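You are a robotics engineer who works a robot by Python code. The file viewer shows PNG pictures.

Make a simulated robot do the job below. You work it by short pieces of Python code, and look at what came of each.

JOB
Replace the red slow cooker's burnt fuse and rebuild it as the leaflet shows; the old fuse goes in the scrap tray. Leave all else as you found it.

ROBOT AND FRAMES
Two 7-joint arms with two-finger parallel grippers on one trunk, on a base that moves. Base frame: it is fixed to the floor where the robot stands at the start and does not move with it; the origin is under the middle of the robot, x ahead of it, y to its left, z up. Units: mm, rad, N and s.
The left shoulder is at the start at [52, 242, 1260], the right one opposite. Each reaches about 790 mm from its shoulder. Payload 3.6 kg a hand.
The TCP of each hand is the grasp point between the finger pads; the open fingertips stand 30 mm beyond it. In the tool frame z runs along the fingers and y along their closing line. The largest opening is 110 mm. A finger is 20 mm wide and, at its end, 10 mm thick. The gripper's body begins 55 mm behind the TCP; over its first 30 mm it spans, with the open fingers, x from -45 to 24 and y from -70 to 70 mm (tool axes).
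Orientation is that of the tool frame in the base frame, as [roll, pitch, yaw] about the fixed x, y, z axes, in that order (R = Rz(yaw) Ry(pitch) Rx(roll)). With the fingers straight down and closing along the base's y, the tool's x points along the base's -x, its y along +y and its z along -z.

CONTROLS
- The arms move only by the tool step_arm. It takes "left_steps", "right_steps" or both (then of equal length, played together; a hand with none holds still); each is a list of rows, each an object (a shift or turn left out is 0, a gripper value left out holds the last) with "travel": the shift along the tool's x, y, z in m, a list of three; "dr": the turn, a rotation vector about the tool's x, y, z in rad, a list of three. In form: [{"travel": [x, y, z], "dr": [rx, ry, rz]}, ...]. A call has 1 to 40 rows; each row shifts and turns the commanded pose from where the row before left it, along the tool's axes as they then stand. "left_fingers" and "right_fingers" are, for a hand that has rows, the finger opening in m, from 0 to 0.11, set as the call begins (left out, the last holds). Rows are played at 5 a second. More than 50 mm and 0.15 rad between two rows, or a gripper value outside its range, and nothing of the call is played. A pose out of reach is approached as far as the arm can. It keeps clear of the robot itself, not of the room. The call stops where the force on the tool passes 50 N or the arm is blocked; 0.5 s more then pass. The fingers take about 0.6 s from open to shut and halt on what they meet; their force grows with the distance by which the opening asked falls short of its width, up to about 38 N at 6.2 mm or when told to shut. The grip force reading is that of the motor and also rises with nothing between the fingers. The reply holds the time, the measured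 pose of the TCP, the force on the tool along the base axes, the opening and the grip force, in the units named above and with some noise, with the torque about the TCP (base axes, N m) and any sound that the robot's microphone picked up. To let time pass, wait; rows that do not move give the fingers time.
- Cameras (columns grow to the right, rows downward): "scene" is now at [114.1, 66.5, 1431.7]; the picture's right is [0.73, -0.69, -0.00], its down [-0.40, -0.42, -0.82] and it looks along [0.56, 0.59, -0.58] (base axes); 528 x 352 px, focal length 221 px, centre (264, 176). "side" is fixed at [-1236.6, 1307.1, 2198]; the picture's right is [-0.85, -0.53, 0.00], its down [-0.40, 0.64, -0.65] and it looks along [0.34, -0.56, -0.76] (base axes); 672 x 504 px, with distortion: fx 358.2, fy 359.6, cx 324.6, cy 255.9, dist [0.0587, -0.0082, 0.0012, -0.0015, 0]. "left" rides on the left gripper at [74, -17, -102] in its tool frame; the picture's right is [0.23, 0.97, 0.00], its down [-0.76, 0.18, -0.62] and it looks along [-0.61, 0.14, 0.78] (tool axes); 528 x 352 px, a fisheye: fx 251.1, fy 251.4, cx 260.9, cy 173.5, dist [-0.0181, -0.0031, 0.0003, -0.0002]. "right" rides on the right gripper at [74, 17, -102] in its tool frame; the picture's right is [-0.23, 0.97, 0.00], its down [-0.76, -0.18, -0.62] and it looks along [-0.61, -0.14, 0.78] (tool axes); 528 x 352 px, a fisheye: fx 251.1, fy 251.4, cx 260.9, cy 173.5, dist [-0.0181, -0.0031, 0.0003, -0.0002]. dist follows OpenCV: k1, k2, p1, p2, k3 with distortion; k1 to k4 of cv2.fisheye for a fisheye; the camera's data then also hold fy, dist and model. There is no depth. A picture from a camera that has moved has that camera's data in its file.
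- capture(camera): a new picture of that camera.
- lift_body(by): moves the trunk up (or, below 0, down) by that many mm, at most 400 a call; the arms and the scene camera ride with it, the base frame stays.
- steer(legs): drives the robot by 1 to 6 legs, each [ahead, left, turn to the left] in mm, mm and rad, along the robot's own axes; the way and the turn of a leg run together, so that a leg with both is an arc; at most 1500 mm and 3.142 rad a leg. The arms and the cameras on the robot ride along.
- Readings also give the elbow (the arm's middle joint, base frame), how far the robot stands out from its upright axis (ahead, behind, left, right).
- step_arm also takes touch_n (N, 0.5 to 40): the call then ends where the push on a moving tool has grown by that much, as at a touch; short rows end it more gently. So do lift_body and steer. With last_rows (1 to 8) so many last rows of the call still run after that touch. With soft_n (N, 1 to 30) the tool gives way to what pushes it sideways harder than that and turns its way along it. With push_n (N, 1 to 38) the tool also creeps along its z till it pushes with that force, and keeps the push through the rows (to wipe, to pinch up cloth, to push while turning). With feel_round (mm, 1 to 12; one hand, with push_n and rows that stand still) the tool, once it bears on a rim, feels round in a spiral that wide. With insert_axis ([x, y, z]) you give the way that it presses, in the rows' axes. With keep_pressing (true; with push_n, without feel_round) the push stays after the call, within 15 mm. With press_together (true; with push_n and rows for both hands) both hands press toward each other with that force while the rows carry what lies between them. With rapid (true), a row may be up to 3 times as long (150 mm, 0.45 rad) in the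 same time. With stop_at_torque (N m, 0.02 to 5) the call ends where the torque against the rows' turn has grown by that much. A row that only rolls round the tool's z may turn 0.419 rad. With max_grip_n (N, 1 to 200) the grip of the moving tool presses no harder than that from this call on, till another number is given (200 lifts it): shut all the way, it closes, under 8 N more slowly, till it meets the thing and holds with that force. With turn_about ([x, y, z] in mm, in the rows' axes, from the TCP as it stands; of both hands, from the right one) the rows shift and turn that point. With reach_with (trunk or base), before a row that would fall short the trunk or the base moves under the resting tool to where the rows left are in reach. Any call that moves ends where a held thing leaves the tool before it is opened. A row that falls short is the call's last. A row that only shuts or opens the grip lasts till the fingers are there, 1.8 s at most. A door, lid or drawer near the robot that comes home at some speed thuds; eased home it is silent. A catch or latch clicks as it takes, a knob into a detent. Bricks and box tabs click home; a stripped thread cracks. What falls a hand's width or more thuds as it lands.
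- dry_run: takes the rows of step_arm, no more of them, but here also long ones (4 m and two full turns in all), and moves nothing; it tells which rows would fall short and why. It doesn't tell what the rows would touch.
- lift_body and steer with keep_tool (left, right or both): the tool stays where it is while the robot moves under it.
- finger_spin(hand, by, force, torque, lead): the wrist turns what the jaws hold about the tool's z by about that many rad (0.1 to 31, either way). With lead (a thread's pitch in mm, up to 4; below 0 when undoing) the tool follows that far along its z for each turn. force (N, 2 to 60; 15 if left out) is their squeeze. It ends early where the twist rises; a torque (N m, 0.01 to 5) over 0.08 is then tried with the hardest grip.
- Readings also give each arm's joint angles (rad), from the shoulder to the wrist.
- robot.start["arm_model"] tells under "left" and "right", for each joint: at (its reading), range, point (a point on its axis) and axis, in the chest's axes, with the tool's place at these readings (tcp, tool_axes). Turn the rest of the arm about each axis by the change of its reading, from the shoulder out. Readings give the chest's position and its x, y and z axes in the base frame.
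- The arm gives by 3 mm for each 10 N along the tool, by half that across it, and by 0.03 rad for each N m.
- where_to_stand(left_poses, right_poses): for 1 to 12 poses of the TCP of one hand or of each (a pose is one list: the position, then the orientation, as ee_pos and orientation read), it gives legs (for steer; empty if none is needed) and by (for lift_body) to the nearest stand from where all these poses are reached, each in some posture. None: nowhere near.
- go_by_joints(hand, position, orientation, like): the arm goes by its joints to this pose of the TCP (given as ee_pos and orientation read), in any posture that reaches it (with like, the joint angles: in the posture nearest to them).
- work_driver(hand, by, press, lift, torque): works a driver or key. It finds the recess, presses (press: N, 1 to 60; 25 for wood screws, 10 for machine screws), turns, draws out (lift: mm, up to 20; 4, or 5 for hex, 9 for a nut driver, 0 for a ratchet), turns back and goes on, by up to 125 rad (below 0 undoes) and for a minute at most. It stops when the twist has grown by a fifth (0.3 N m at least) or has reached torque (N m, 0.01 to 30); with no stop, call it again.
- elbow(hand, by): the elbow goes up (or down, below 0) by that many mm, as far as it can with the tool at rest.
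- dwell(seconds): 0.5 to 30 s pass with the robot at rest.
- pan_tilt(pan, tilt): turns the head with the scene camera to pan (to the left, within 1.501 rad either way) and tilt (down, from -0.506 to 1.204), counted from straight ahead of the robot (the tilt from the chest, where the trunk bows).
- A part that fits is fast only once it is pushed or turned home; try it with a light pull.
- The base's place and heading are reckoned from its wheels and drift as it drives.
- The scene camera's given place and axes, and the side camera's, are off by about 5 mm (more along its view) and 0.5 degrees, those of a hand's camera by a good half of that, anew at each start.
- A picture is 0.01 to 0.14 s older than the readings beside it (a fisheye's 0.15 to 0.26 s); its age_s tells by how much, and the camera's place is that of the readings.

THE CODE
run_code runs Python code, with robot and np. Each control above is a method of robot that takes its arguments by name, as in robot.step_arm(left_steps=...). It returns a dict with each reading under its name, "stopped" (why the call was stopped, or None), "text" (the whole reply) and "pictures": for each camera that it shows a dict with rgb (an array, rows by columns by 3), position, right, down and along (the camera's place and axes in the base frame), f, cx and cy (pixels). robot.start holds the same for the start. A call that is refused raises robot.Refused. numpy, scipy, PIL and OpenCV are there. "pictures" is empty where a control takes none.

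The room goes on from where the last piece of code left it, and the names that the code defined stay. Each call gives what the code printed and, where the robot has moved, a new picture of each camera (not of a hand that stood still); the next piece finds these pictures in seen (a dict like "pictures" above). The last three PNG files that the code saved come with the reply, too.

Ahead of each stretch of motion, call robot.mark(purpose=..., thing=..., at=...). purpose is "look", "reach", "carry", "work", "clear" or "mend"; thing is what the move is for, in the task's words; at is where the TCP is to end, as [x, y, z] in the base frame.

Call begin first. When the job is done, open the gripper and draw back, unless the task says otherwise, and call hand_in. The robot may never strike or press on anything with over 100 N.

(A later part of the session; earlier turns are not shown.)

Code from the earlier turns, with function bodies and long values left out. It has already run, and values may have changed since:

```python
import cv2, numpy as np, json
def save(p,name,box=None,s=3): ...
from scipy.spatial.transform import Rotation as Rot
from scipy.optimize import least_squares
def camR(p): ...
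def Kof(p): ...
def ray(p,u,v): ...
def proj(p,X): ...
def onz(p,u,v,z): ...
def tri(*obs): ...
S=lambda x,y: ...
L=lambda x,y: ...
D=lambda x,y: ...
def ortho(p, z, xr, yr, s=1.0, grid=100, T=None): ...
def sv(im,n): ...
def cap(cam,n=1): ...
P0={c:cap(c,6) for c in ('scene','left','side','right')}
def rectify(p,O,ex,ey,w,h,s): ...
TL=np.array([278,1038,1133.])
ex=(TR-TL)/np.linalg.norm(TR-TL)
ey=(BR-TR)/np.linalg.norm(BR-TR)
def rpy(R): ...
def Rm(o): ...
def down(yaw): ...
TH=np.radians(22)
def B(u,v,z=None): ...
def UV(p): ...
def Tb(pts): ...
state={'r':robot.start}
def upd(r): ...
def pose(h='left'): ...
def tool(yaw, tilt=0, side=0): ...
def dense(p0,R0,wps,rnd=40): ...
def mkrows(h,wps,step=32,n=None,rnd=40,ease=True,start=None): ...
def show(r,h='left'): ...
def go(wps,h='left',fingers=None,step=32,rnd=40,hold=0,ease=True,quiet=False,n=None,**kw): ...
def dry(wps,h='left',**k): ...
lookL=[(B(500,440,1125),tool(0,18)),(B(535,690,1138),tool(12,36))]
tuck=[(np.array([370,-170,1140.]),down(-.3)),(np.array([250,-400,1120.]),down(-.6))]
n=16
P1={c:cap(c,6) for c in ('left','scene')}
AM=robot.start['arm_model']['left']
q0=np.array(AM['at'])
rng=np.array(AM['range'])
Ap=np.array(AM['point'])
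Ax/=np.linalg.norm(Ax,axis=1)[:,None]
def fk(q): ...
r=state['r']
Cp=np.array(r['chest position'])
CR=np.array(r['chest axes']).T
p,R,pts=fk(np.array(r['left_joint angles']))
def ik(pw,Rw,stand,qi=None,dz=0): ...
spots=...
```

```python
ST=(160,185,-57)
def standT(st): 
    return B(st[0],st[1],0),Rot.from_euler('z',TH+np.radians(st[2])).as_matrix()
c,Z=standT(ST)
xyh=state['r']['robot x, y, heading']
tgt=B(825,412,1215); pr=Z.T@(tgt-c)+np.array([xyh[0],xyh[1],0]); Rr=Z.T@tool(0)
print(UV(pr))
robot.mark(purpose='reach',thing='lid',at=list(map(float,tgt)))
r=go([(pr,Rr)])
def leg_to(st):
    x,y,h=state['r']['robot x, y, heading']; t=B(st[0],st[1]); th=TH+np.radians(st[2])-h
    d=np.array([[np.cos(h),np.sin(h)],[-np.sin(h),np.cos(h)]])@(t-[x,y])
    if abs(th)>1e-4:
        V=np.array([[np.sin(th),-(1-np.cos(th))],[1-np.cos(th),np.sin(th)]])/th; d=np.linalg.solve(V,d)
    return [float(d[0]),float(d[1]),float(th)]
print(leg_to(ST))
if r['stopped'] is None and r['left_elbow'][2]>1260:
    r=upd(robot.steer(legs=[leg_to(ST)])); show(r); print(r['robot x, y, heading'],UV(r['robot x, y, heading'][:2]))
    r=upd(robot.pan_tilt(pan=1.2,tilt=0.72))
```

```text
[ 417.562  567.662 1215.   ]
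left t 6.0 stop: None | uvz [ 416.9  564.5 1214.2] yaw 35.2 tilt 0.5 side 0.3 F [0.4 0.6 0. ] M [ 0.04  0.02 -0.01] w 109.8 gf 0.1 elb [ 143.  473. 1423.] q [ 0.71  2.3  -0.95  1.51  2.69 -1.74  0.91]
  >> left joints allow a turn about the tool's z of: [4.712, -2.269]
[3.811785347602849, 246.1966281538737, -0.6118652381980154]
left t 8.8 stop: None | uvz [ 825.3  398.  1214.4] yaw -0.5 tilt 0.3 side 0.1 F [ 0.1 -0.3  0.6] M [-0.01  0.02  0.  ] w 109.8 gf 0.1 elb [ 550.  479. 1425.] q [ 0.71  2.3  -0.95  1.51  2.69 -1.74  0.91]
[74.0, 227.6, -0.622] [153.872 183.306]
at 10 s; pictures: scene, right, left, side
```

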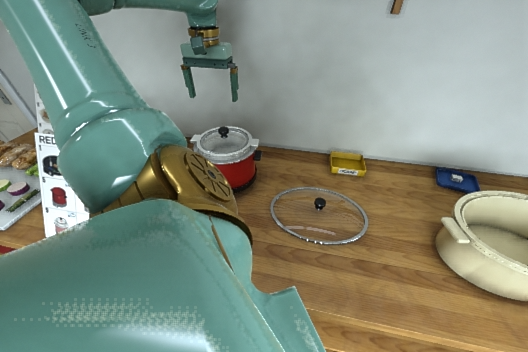

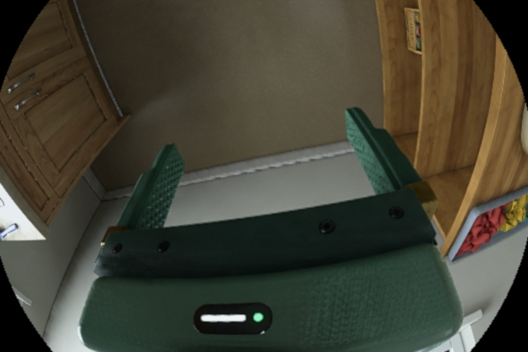

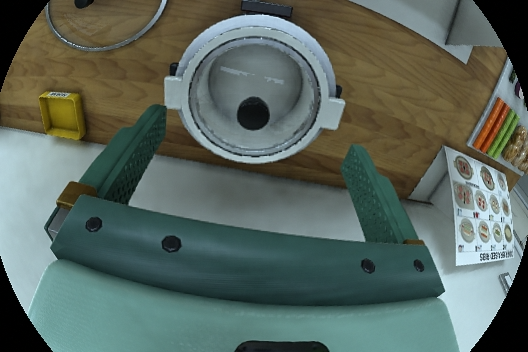

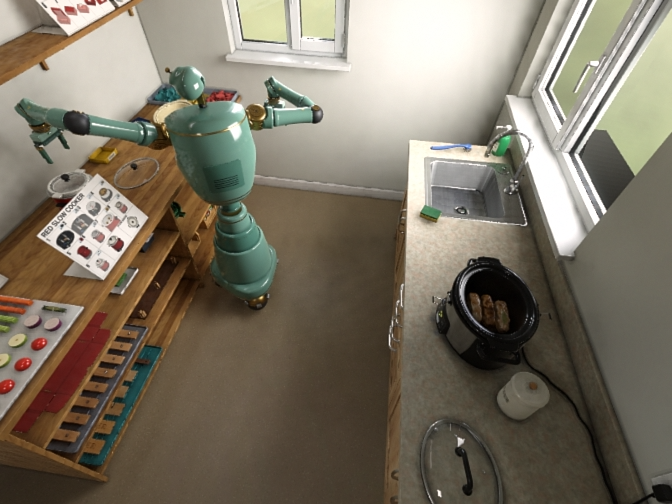

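```python
P2={c:cap(c,6) for c in ('left','scene')}
def onu(p,a,b,u):
    o,d=ray(p,a,b); n=B(1,0,0); return UV(o+d*(u-o@n)/(d@n)).round(0)
print('brackets',onu(P1['scene'],197,39,1080),onu(P1['scene'],402,48,1080),onu(P1['scene'],190,0,1080))
def view(p,box,s,name,rot=False,marks=None,grid=10):
    x0,y0,x1,y1=box
    im=cv2.resize(p['rgb'][y0:y1,x0:x1],None,fx=s,fy=s,interpolation=cv2.INTER_CUBIC)
    im=np.ascontiguousarray(im)
    if marks is not None:
        for m in marks:
            uv=proj(p,m[0]); q=((uv-[x0,y0]+.5)*s-.5)
            for a in q:
                if np.all(np.abs(a)<1e4): cv2.circle(im,(int(round(a[0])),int(round(a[1]))),m[2] if len(m)>2 else 1,m[1],-1)
    if grid:
        for x in range((x0//grid+1)*grid,x1,grid):
            c=int((x-x0+.5)*s); cv2.line(im,(c,0),(c,8),(255,255,0),1)
            if x%(2*grid)==0: cv2.putText(im,str(x),(c-14,22),0,.45,(255,255,0),1)
        for y in range((y0//grid+1)*grid,y1,grid):
            c=int((y-y0+.5)*s); cv2.line(im,(0,c),(8,c),(255,255,0),1)
            if y%(2*grid)==0: cv2.putText(im,str(y),(10,c+5),0,.45,(255,255,0),1)
    sv(im,name)
view(P2['left'],(150,0,360,175),6,'a.png')
view(P2['scene'],(180,110,280,205),10,'b.png')
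view(P1['scene'],(205,115,295,200),12,'c.png')
```

```text
brackets [1080.  792. 1360.] [1080.  -43. 1355.] [1080.  799. 1499.]
at 10 s; pictures: a.png, b.png, c.png
```

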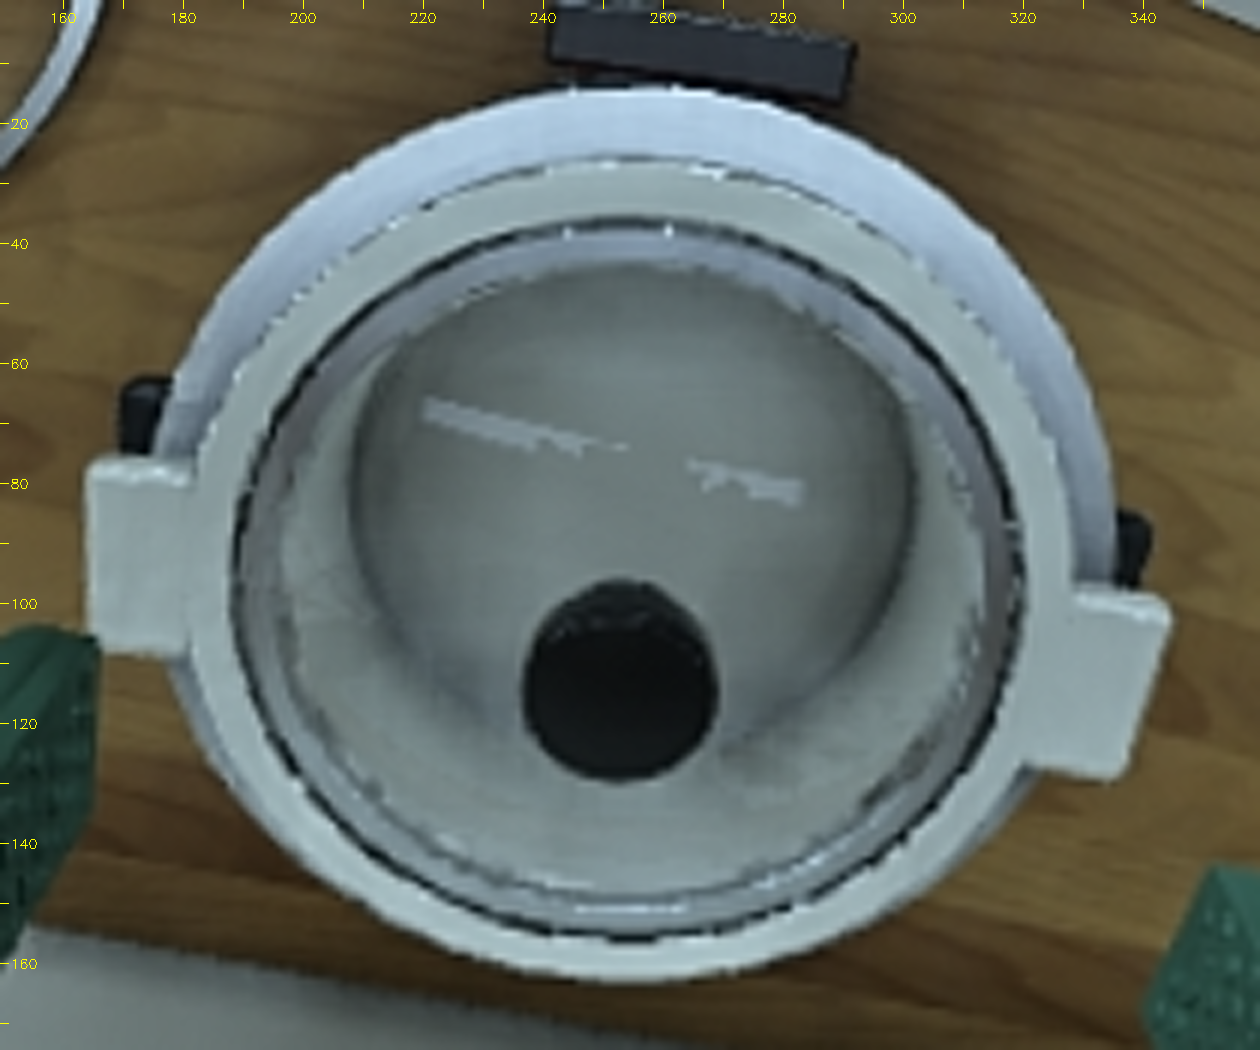

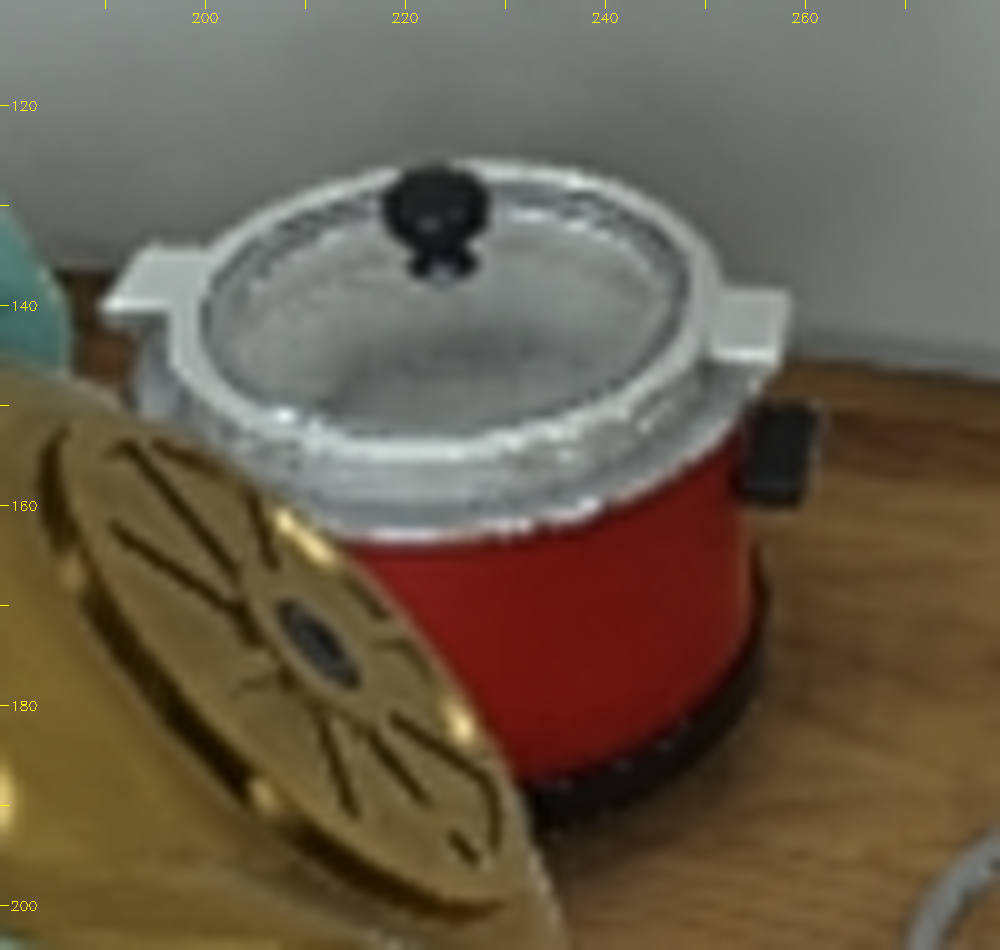

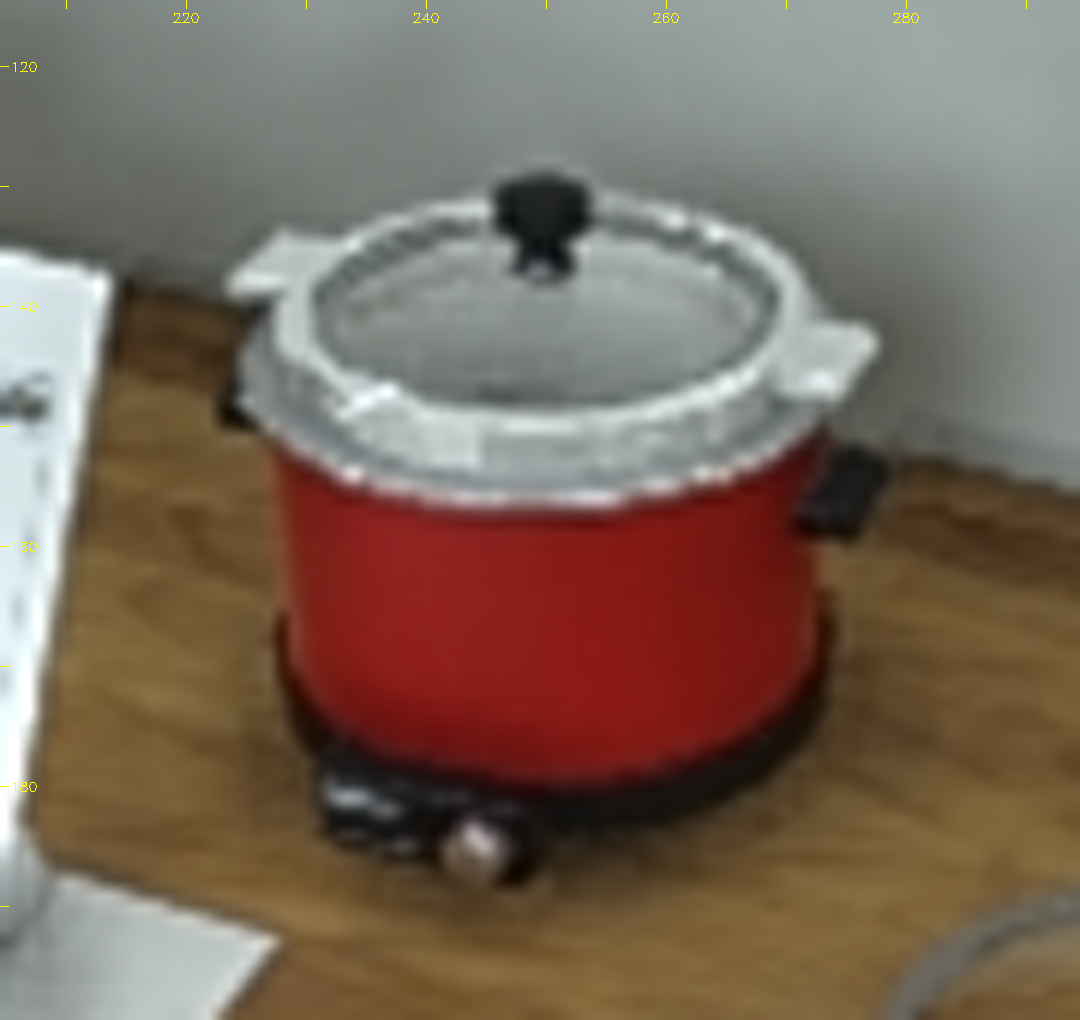

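```python
view(P1['scene'],(140,0,440,60),5,'a.png')
view(P0['side'],(0,0,170,110),8,'b.png')
Ls=P2['left']; Sc=P2['scene']
def V(box,s): return lambda x,y:(box[0]+(x+.5)/s-.5,box[1]+(y+.5)/s-.5)
a=V((150,0),6); b=V((180,110),10); c=V((205,115),12)
for nm,pa,pb,pc in [('R handle far',(92,655),(793,290),(880,335)),('R handle near',(88,462),(782,355),(838,392)),('L handle near',(1170,598),(103,303),(228,282)),('L handle far',(1125,778),(150,247),(288,232)),('knob top',(620,692),(436,195),(542,197))]:
    X,e=tri((Ls,*a(*pa)),(Sc,*b(*pb))); X2,e2=tri((Ls,*a(*pa)),(P1['scene'],*c(*pc))); print(nm,UV(X).round(1),e,UV(X2).round(1),e2)
```

```text
R handle far [ 896.9  292.4 1027.8] [4.5, 4.5] [ 890.1  298.1 1032.8] [9.5, 9.5]
R handle near [ 853.6  288.1 1029. ] [2.7, 2.7] [ 847.5  295.1 1032. ] [9.7, 9.7]
L handle near [ 836.7  512.3 1029.9] [2.8, 2.8] [ 835.5  520.4 1024.3] [8.9, 8.9]
L handle far [ 883.7  520.2 1023. ] [1.2, 1.2] [ 880.3  525.5 1024.4] [7.6, 7.6]
knob top [ 868.5  403.4 1065.5] [3.5, 3.5] [ 861.7  407.8 1070.6] [9.7, 9.7]
at 10 s; pictures: a.png, b.png
```

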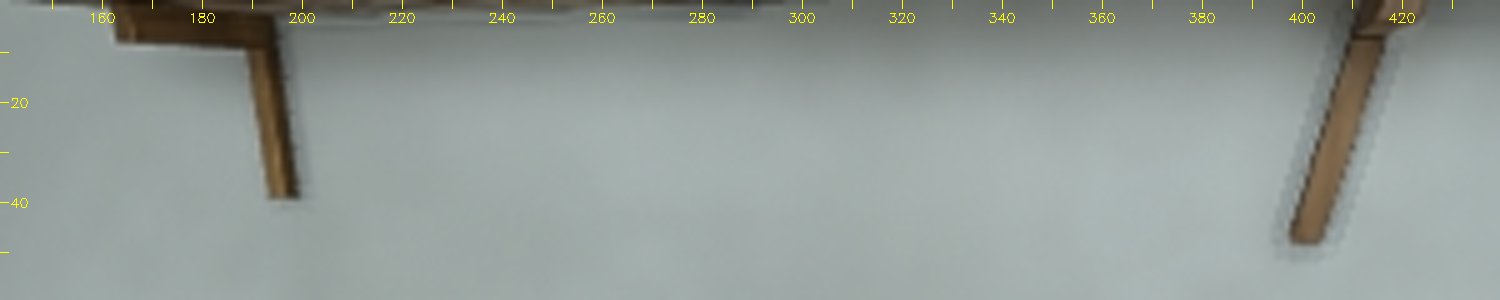

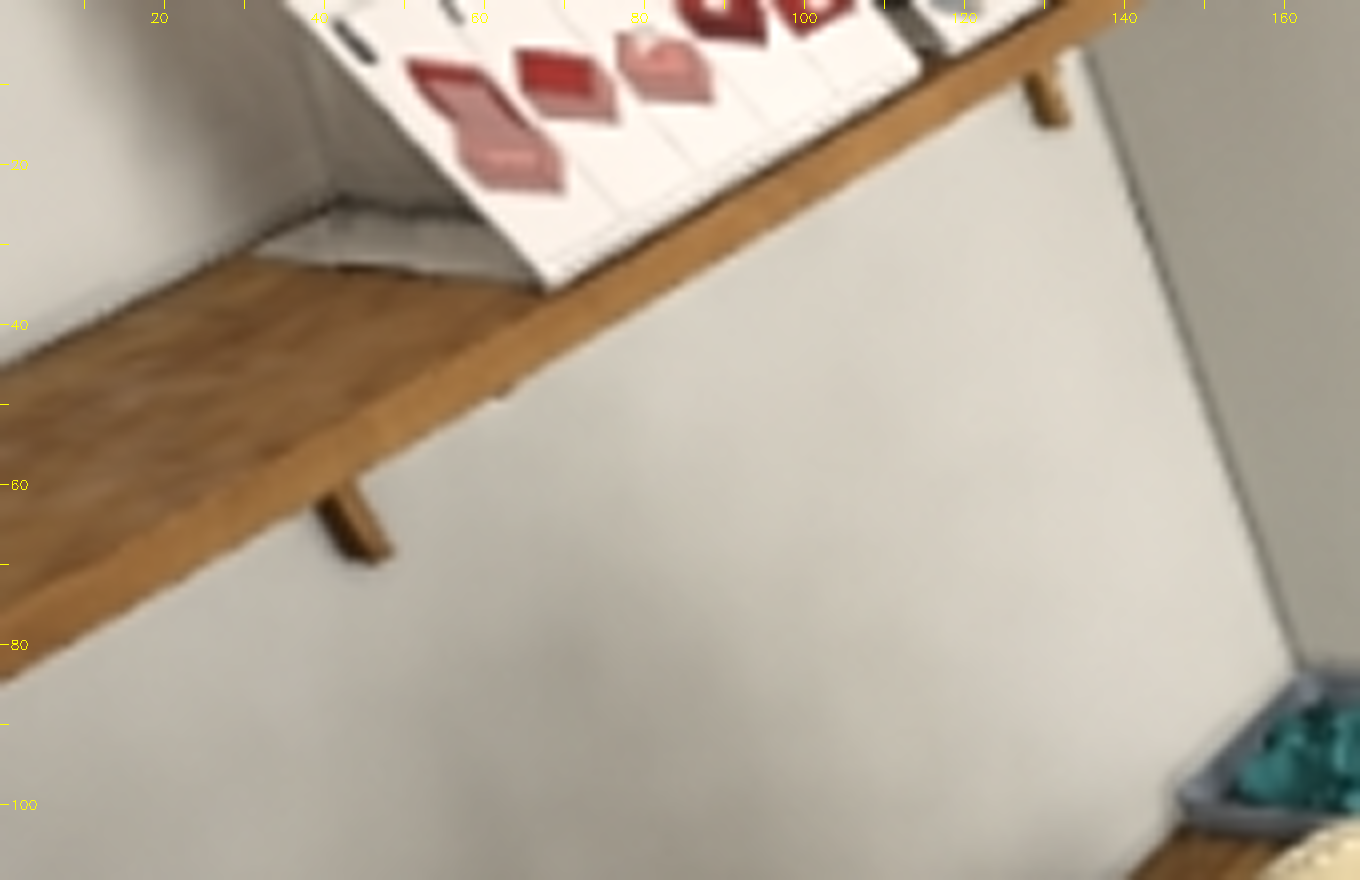

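```python
from scipy.ndimage import map_coordinates, gaussian_filter
def circ(u,v,z,r,n=180,a0=0,a1=360):
    a=np.radians(np.linspace(a0,a1,n)); return Tb(np.c_[u+r*np.cos(a),v+r*np.sin(a),np.full(n,float(z))])
def fitpts(p,pix,z):
    X=np.array([UV(onz(p,*q,z))[:2] for q in pix]); A=np.c_[2*X,np.ones(len(X))]; s=np.linalg.lstsq(A,(X**2).sum(1),rcond=None)[0]
    r=np.sqrt(s[2]+s[0]**2+s[1]**2); return np.round([s[0],s[1],r,np.std(np.linalg.norm(X-s[:2],axis=1))],1)
rim=[a(*q) for q in [(630,158),(420,208),(250,372),(1010,350),(850,210),(230,765),(400,925),(630,982),(850,930),(980,828)]]
lid=[a(*q) for q in [(630,220),(400,290),(270,430),(236,580),(290,770),(450,900),(630,937),(850,872),(980,720),(1022,560),(950,370),(800,255)]]
fl=[a(*q) for q in [(640,85),(440,126),(270,250),(165,415),(850,128),(1000,245),(1095,410),(1114,520),(180,700),(1030,800)]]
kn=[a(*q) for q in [(522,692),(620,780),(718,692),(550,755),(690,755),(540,640),(700,640)]]
for z in (1024,1028,1032): print('rim',z,fitpts(Ls,rim,z),'lid',fitpts(Ls,lid,z))
for z in (1000,1005,1010,1015): print('flange',z,fitpts(Ls,fl,z))
for z in (1060,1065,1070): print('knob',z,fitpts(Ls,kn,z))
sv(ortho(Sc,868,(400,1150),(-650,500),1.2,T=Tb),'a.png')
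sv(ortho(Ls,868,(550,1150),(-150,1000),1.2,T=Tb),'b.png')
def toolpts(r,pts,h='left'):
    return np.array(r[h+'_ee_pos'])+np.array(pts,float)@Rm(r[h+'_orientation']).T
def fingers(w):
    pts=[]
    for s in (-1,1):
        for z in np.linspace(-30,30,25):
            for x in (-10,10): pts.append((x,s*w/2,z))
        for x in np.linspace(-10,10,9): pts.append((x,s*w/2,30))
    return pts
r=robot.capture(camera='left'); upd(r)
view(Ls,(60,80,440,260),4,'c.png',marks=[(toolpts(state['r'],fingers(109.8)),(255,0,0))])
```

```text
rim 1024 [871.9 401.5  95.    0.8] lid [871.4 400.4  82.5   0.8]
rim 1028 [870.2 401.2  93.7   0.8] lid [869.7 400.1  81.4   0.8]
rim 1032 [868.6 401.   92.4   0.8] lid [868.1 399.9  80.2   0.8]
flange 1000 [874.1 401.9 110.6   0.9]
flange 1005 [872.2 401.6 108.8   0.9]
flange 1010 [870.3 401.3 107.1   0.9]
flange 1015 [868.3 401.  105.3   0.9]
knob 1060 [873.4 400.9  18.4   0.1]
knob 1065 [871.  400.6  18.1   0.1]
knob 1070 [868.7 400.2  17.7   0.1]
at 10 s; pictures: a.png, b.png, c.png
```

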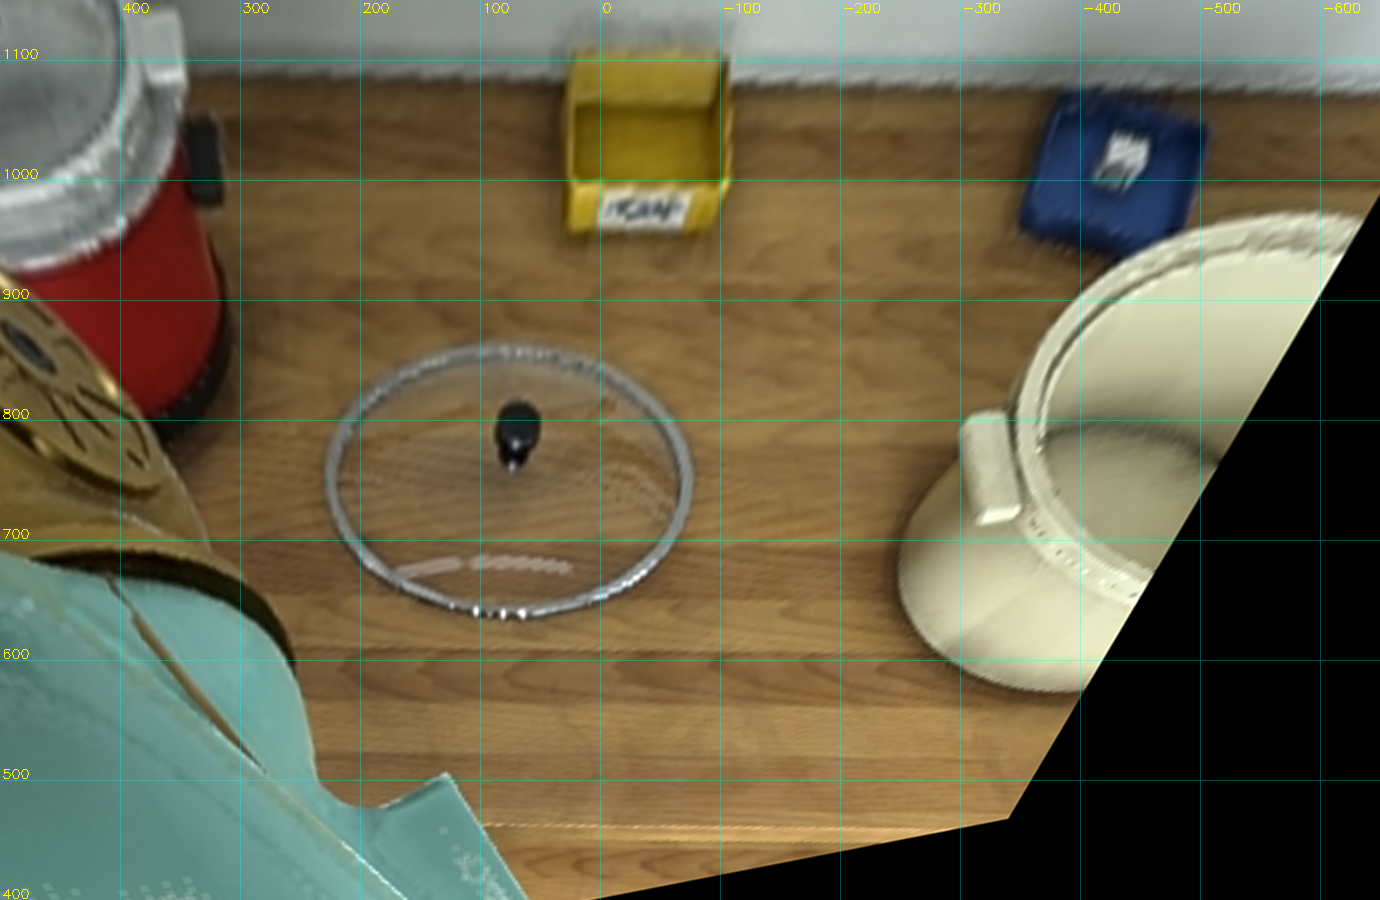

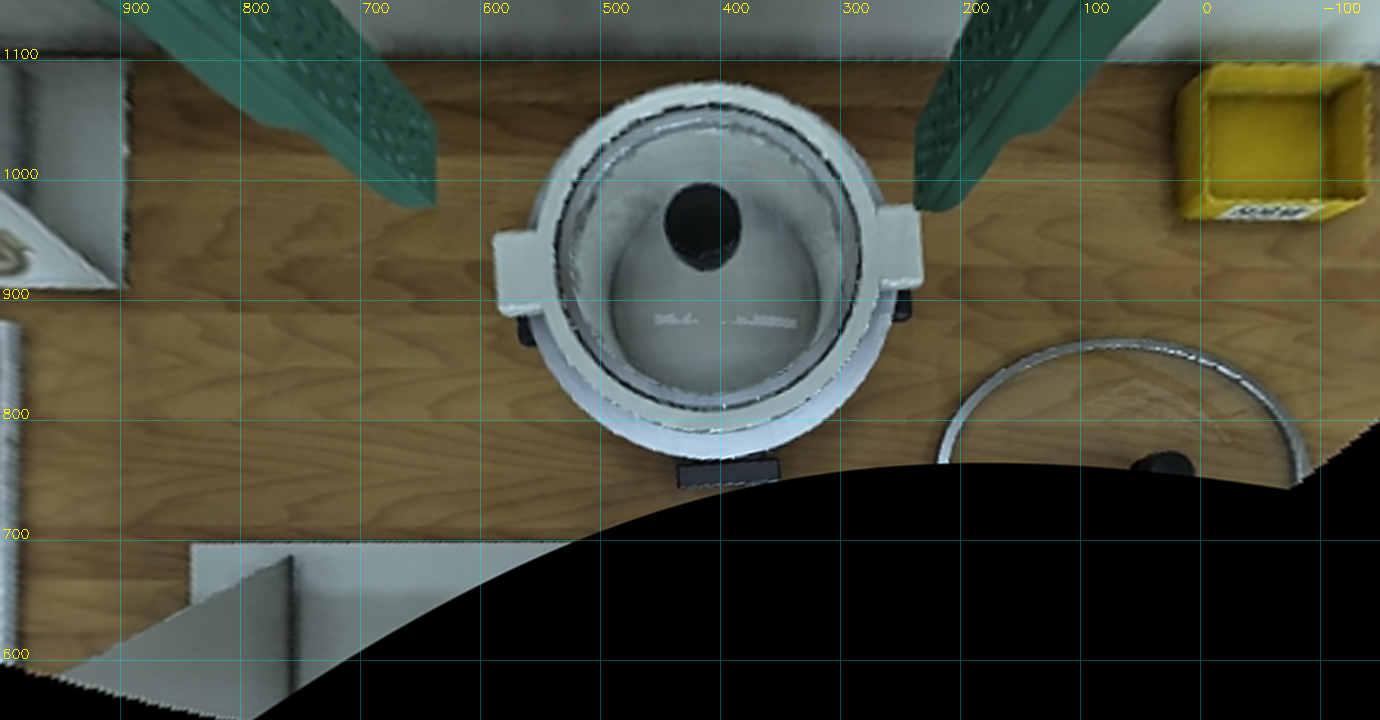

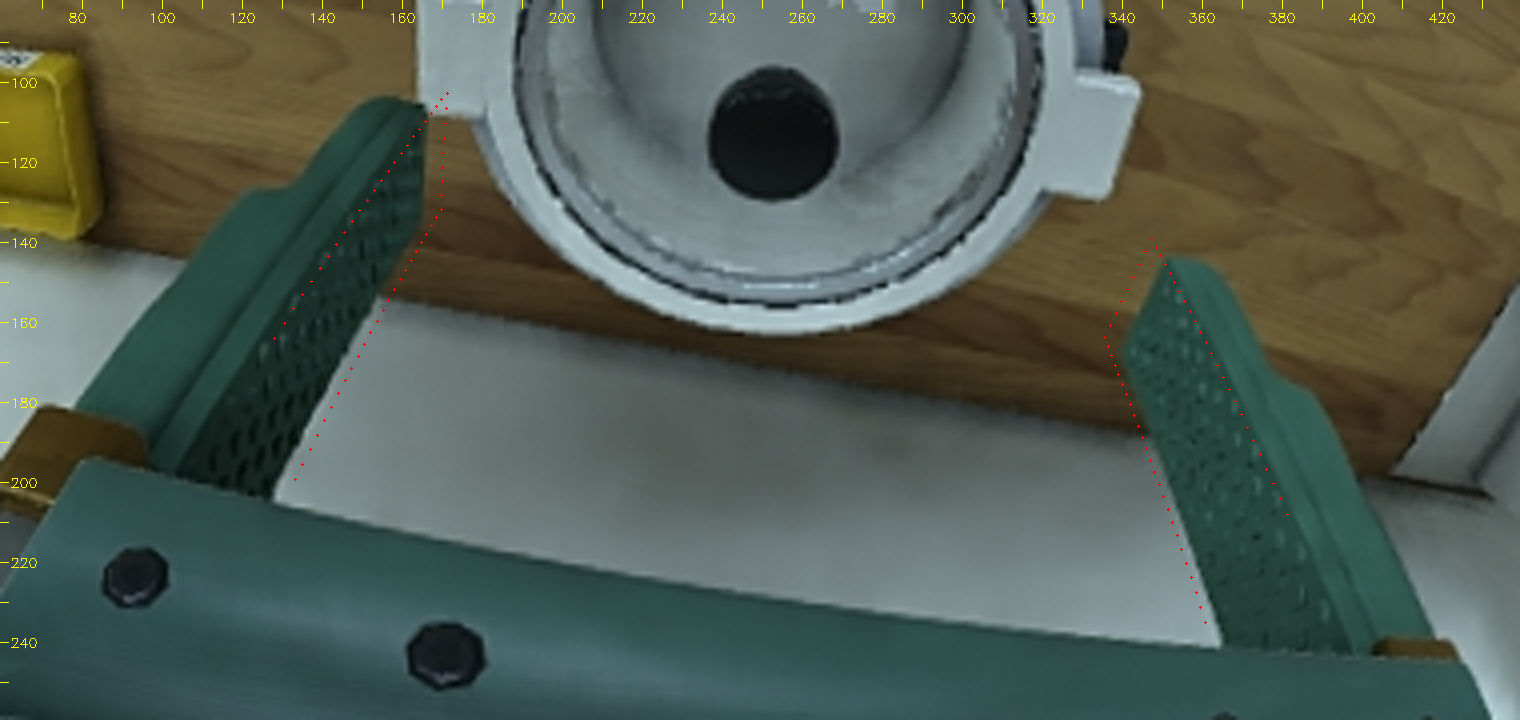

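```python
VIEWS=[]
def look(tag,n=5):
    p=cap('left',n); rs=[robot.capture(camera='left') for i in range(6)]
    r=rs[-1]; upd(r) 
    pos=np.mean([x['left_ee_pos'] for x in rs],0) if 'left_ee_pos' in r else np.array(state['r']['left_ee_pos'])
    R=Rot.from_euler('xyz',[x['left_orientation'] for x in rs]).mean().as_matrix() if 'left_ee_pos' in r else Rm(state['r']['left_orientation'])
    p['tcp']=pos; p['R']=R; p['tag']=tag; p['w']=state['r']['left_grip_width']; p['epoch']=EPOCH
    VIEWS.append(p); return p
EPOCH=1
v0=look('over lid')
print(robot.capture(camera='left').keys())
lidpath=[(B(870,401,1076),tool(0)),(B(870,401,1115),tool(0)),(B(730,230,1110),tool(-20)),(B(562,160,960),tool(-40)),(B(562,160,915),tool(-40))]
dry(lidpath,step=45)
robot.mark(purpose='reach',thing='lid',at=list(map(float,B(870,401,1076))))
r=go([(B(866,401,1125),tool(0))],fingers=62)
v1=look('near lid')
view(v1,(120,20,400,240),5,'a.png',marks=[(toolpts(state['r'],fingers(state['r']['left_grip_width'])),(255,0,0)),(circ(870.5,400.6,1066,18),(0,255,0)),(circ(870.2,401.2,1028,93.7),(0,255,0)),(circ(870.2,401.2,1010,107),(0,255,0))])
```

```text
dict_keys(['stopped', 'text', 'taken', 'pictures'])
left hand would fall short: row 15, 16 (row 15: joint 4 at its end (1 is at the shoulder); short by 7.0 mm and 0.017 rad; another posture of the arm reaches the last pose; with reach_with the robot looks for a place from which the rows are in reach)
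left t 11.6 stop: None | uvz [ 865.8  402.  1125. ] yaw 0.1 tilt -0.1 side 0.3 F [ 0.3 -0.3  0.2] M [-0.03  0.01  0.01] w 61.6 gf 0.0 elb [ 591.  478. 1376.] q [ 0.73  2.09 -1.07  1.39  2.52 -1.57  0.83]
  >> left joints allow a turn about the tool's z of: [4.538, -2.443]
at 12 s; pictures: scene, left, side, a.png
```

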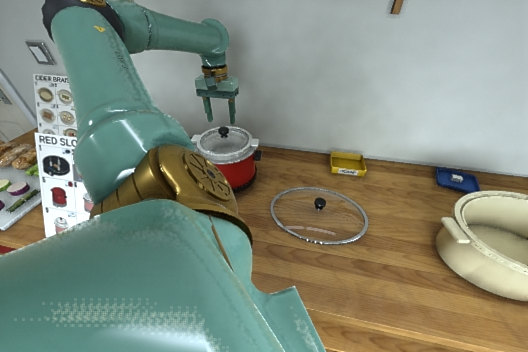

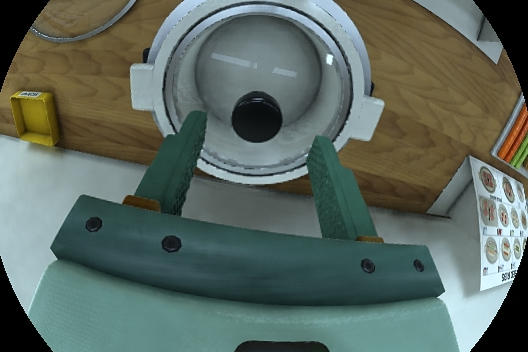

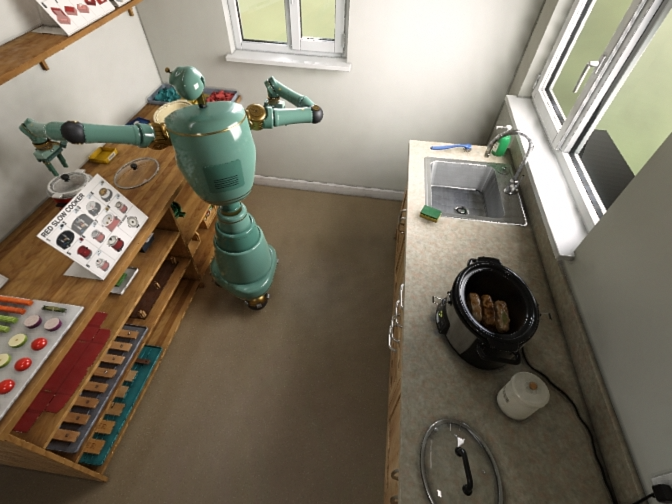

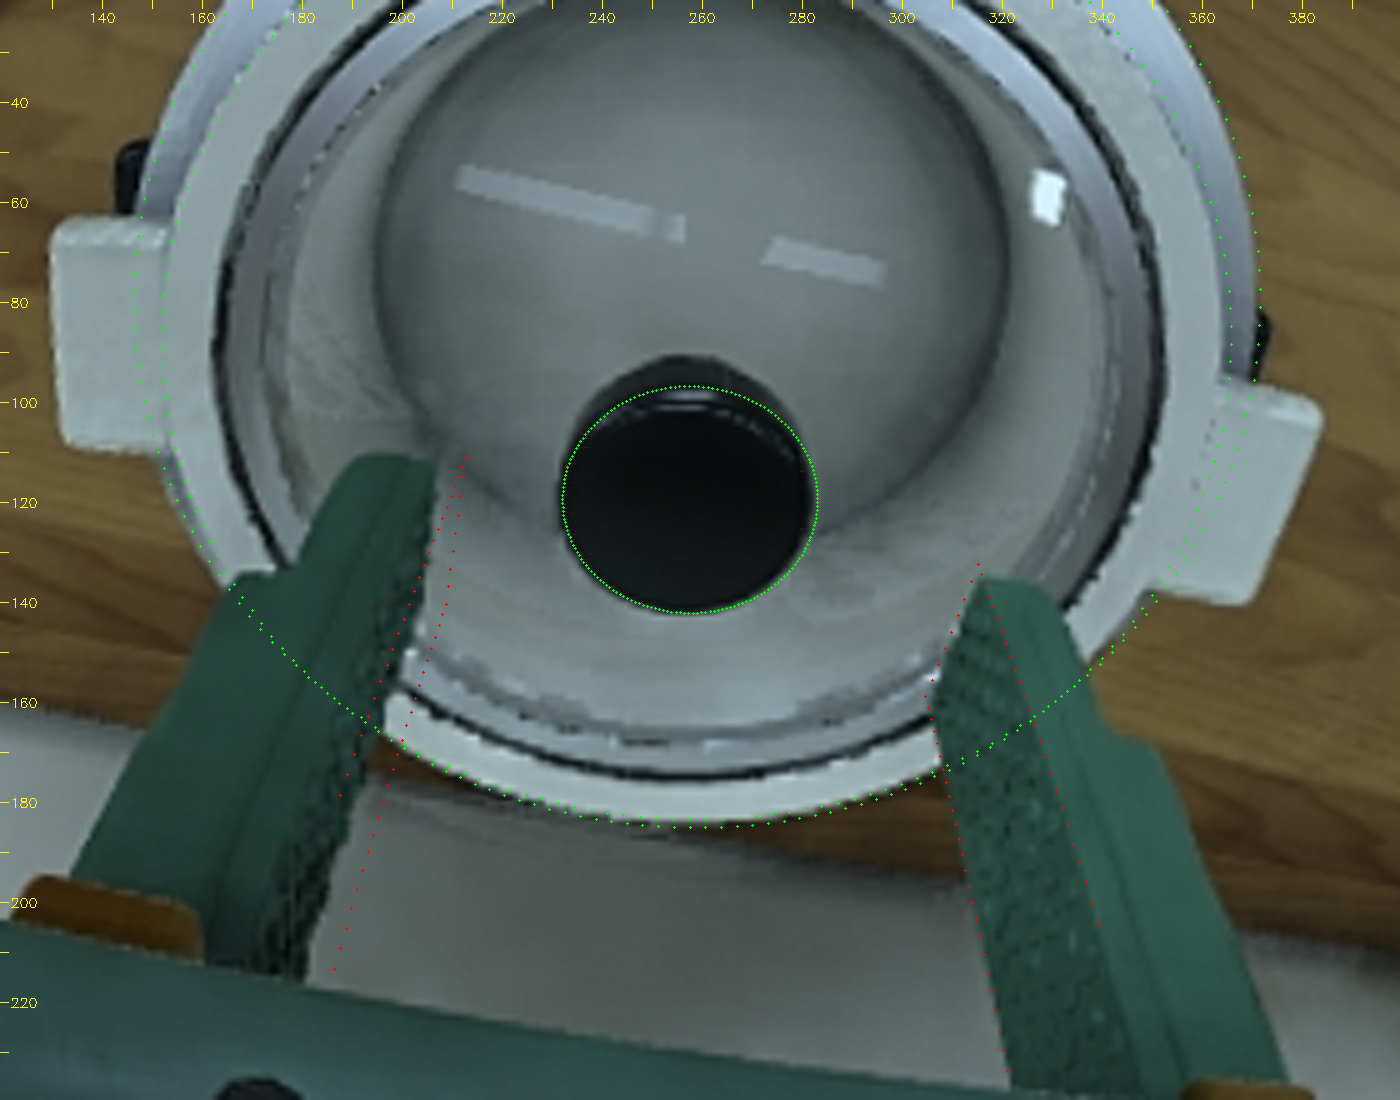

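```python
MOUNTS=[]
def addmount(r):
    p=r['pictures'].get('left')
    if p is not None:
        R=Rm(r['left_orientation']); MOUNTS.append((R.T@(p['position']-np.array(r['left_ee_pos'])),R.T@camR(p)))
addmount(robot.start); addmount(r)
print(MOUNTS)
r=go([(B(870,400.5,1075),tool(0))],step=20)
r=go([],fingers=0) if False else upd(robot.step_arm(left_steps=[{'travel':[0,0,0]}],left_fingers=0.0)); show(r); addmount(r)
LID_GRASP=pose()
robot.mark(purpose='carry',thing='lid',at=list(map(float,B(562,160,924))))
r=go([(LID_GRASP[0]+[0,0,40],LID_GRASP[1])],step=15,hold=2); addmount(r)
v2=look('lid lifted')
lidpath=[(B(760,245,1112),tool(-15)),(B(680,200,985),tool(-30)),(B(562,160,945),tool(-40)),(B(562,160,915),tool(-40))]
dry(lidpath,step=30)
```

```text
[(array([  73.11 ,  -17.597, -100.684]), array([[ 0.231, -0.761, -0.606],
       [ 0.973,  0.179,  0.145],
       [-0.002, -0.623,  0.782]]))]
left t 13.0 stop: None | uvz [ 870.1  399.1 1074.2] yaw 0.0 tilt 0.2 side -0.3 F [-0.2 -0.2  0.4] M [ 0.    0.   -0.04] w 61.6 gf 0.0 elb [ 605.  478. 1354.] q [ 0.76  2.02 -1.18  1.38  2.44 -1.44  0.78]
  >> left joints allow a turn about the tool's z of: [4.014, -2.618]
left t 14.1 stop: None | uvz [ 869.8  399.9 1075.5] yaw 0.0 tilt 0.2 side -0.2 F [0.7 0.1 0.3] M [-0.06 -0.04  0.01] w 34.9 gf 37.6 elb [ 604.  475. 1354.] q [ 0.75  2.02 -1.18  1.39  2.44 -1.44  0.78]
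  >> left joints allow a turn about the tool's z of: [4.014, -2.618]
left t 15.6 stop: None | uvz [ 869.8  399.1 1115.8] yaw -0.1 tilt -0.1 side -0.1 F [-0.5  0.2 -2.3] M [-0.01 -0.03  0.02] w 34.9 gf 37.9 elb [ 596.  475. 1369.] q [ 0.72  2.07 -1.08  1.38  2.51 -1.55  0.81]
  >> left joints allow a turn about the tool's z of: [4.189, -2.443]
every row is in reach
at 16 s; pictures: scene, left, side
```

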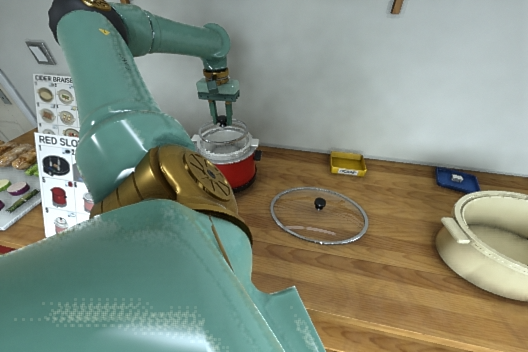

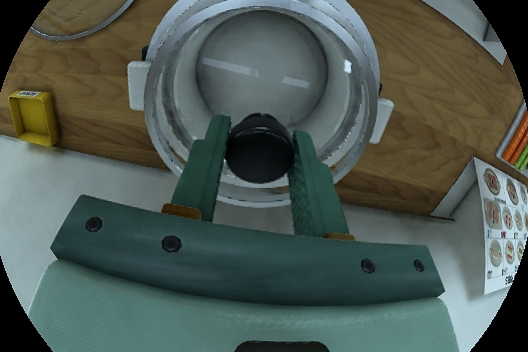

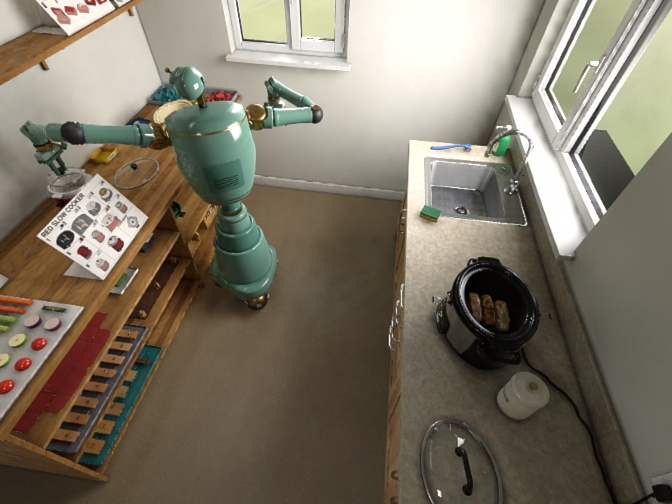

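```python
ps=[robot.capture(camera='left')['pictures']['left'] for i in range(8)]
print(np.array([p['position'] for p in ps]))
print(np.array([p['along'] for p in ps])*1000)
print(robot.capture(camera='left')['text'])
print(v0['tcp'],v1['tcp'],v2['tcp'])
for v in VIEWS: print(v['R'].T@(v['position']-v['tcp']), (v['R'].T@camR(v)).T.ravel())
```

```text
[[ 596.   653.5 1216.5]
 [ 596.   653.5 1216.5]
 [ 596.   653.5 1216.5]
 [ 596.   653.5 1216.5]
 [ 596.   653.5 1216.5]
 [ 596.   653.5 1216.5]
 [ 596.   653.5 1216.5]
 [ 596.   653.5 1216.5]]
[[ 511.9  356.7 -781.4]
 [ 511.9  356.7 -781.4]
 [ 511.9  356.7 -781.4]
 [ 511.9  356.7 -781.4]
 [ 511.9  356.7 -781.4]
 [ 511.9  356.7 -781.4]
 [ 511.9  356.7 -781.4]
 [ 511.9  356.7 -781.4]]
taken
[ 616.2  678.3 1214.2] [ 652.2  697.1 1125. ] [ 656.9  695.9 1115.8]
[  72.683  -16.26  -101.564] [ 0.228  0.974 -0.002 -0.762  0.177 -0.623 -0.607  0.144  0.782]
[  73.28   -17.106 -100.206] [ 0.225  0.974  0.001 -0.761  0.176 -0.624 -0.608  0.14   0.781]
[  72.427  -16.86  -100.584] [ 0.229  0.973  0.002 -0.759  0.18  -0.625 -0.609  0.142  0.78 ]
at 16 s; pictures: none, as the robot has not moved
```

```python
MOUNTS=MOUNTS[:1]+[(v['R'].T@(v['position']-v['tcp']),v['R'].T@camR(v)) for v in VIEWS]
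def orth(M):
    U,_,Vt=np.linalg.svd(M); return U@Vt
def mount():
    return np.mean([m[0] for m in MOUNTS],0),orth(np.mean([m[1] for m in MOUNTS],0))
def tcp_from(p):
    t,M=mount(); R=orth(camR(p))@M.T; return np.array(p['position'])-R@t,R
def upd(r):
    if 'left_ee_pos' in r:
        state['r']=r
        p=robot.capture(camera='left')['pictures']['left']; state['cam']=p
        R=Rm(r['left_orientation']); m=(R.T@(p['position']-np.array(r['left_ee_pos'])),R.T@camR(p))
        if np.linalg.norm(m[0]-mount()[0])<2.5 and r['stopped'] is None: MOUNTS.append(m)
    return r
def pose(h='left'):
    if h=='left': return tcp_from(robot.capture(camera='left')['pictures']['left'])
    r=state['r']; return np.array(r[h+'_ee_pos'],float),Rm(r[h+'_orientation'])
def ang(R):
    e=Rot.from_matrix(Rot.from_euler('z',-TH).as_matrix()@R@np.diag([-1.,1,-1])).as_euler('xyz',degrees=True); return np.array([e[2],-e[1],e[0]])
def show(r,h='left'):
    p,R=pose(h)
    print('t',r['clock'],'stop:',r['stopped'],'| uvz',UV(p).round(1),'yaw/tilt/side',ang(R).round(2),'F',UV(r[h+'_contact_force']).round(1),'M',UV(r[h+'_moment']).round(2),'w',r[h+'_grip_width'],'gf',r[h+'_grip_force'],'elb',UV(r[h+'_elbow']).round(0),'q',np.round(r[h+'_joint angles'],2))
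    known=('clock','left_','right_','trunk travel','robot x','stands out','chest','head pan','at ','left joints allow','right joints allow')
    for l in r['text'].split('\n'):
        if l and not l.startswith(known): print('  >>',l)
def look(tag,n=5):
    p=cap('left',n); p['tag']=tag; p['w']=state['r']['left_grip_width']; p['epoch']=EPOCH; VIEWS.append(p); return p
def grip(w,**kw):
    r=upd(robot.step_arm(left_steps=[{'travel':[0,0,0]}],left_fingers=w/1000,**kw)); show(r); return r
def lower(d,touch=3,step=3,**kw):
    p,R=pose(); n=int(np.ceil(abs(d)/step))
    return go([(p-[0,0,d],R)],n=n,ease=False,touch_n=touch,**kw)
LID_GRASP=(B(869.8,399.5,1075),tool(0))
r=go([(B(760,245,1112),tool(-15)),(B(680,200,985),tool(-30)),(B(565,162,955),tool(-40)),(B(562,160,936),tool(-40))],step=30)
r=lower(25,touch=3,step=2.5)
v3=look('lid down')
```

```text
t 19.6 stop: None | uvz [576.7 166.4 957.8] yaw/tilt/side [-39.14  -0.26   0.  ] F [ 0.4  0.1 -2. ] M [0.04 0.03 0.02] w 34.9 gf 37.9 elb [ 662.  420. 1258.] q [ 0.48  1.62 -0.94  2.51  1.56 -1.45  1.73]
  >> left hand out of reach, approached as far as the arm can: row 18 (row 18: joint 4 at its end (1 is at the shoulder); short by 18.0 mm and 0.017 rad)
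t 22.1 stop: None | uvz [577.5 165.5 931.7] yaw/tilt/side [-39.01  -0.17  -0.02] F [-0.3 -0.2 -3.3] M [0.01 0.01 0.01] w 34.9 gf 38.2 elb [ 666.  412. 1240.] q [ 0.44  1.57 -0.98  2.47  1.46 -1.42  1.73]
at 22 s; pictures: scene, left, side
```

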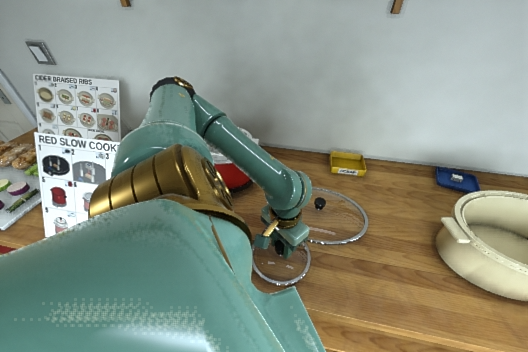

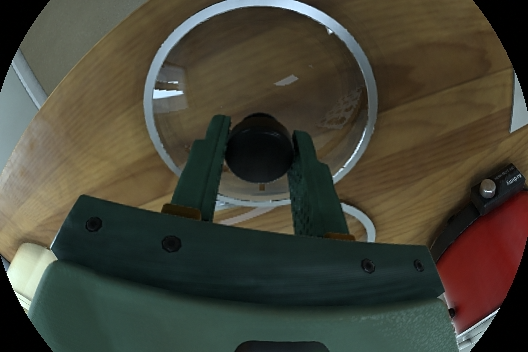

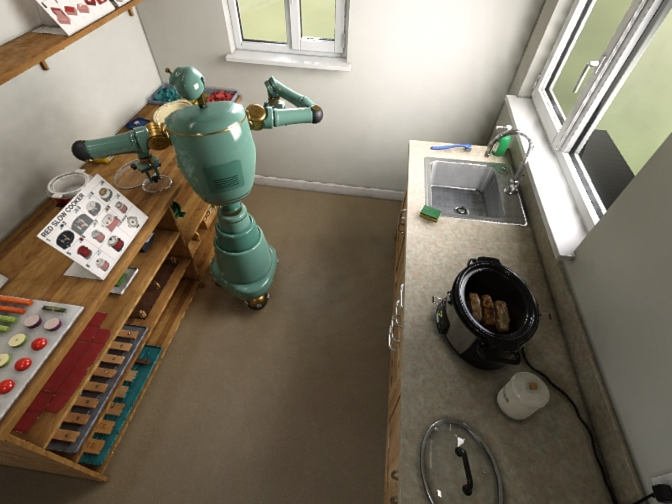

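```python
print(mount())
R=pose()[1]
wp=[(B(553,128,932),tool(-40))]
d=dry(wp+[(B(553,128,915),tool(-40))],step=10)
if 'every row' in d['text']:
    r=go(wp,step=15)
    r=lower(16,touch=3,step=2)
    v3=look('lid down')
    sv(ortho(v3,872,(430,900),(-100,450),2.2,grid=50,T=Tb),'a.png')
```

```text
(array([  73.175,  -16.885, -100.995]), array([[ 0.228, -0.761, -0.607],
       [ 0.974,  0.178,  0.142],
       [-0.   , -0.623,  0.782]]))
every row is in reach
t 23.6 stop: None | uvz [553.8 128.7 933.2] yaw/tilt/side [-40.    -0.33   0.1 ] F [ 0.6 -0.4 -1.9] M [-0.04  0.03  0.03] w 34.9 gf 37.6 elb [ 670.  389. 1189.] q [ 0.51  1.36 -0.96  2.46  1.55 -1.69  1.9 ]
t 25.6 stop: None | uvz [552.5 127.6 917. ] yaw/tilt/side [-40.09  -0.19   0.  ] F [ 1.5 -0.3 -2.7] M [-0.01 -0.03  0.  ] w 34.9 gf 38.1 elb [ 669.  385. 1176.] q [ 0.48  1.34 -0.97  2.43  1.49 -1.66  1.88]
at 26 s; pictures: scene, left, side, a.png
```

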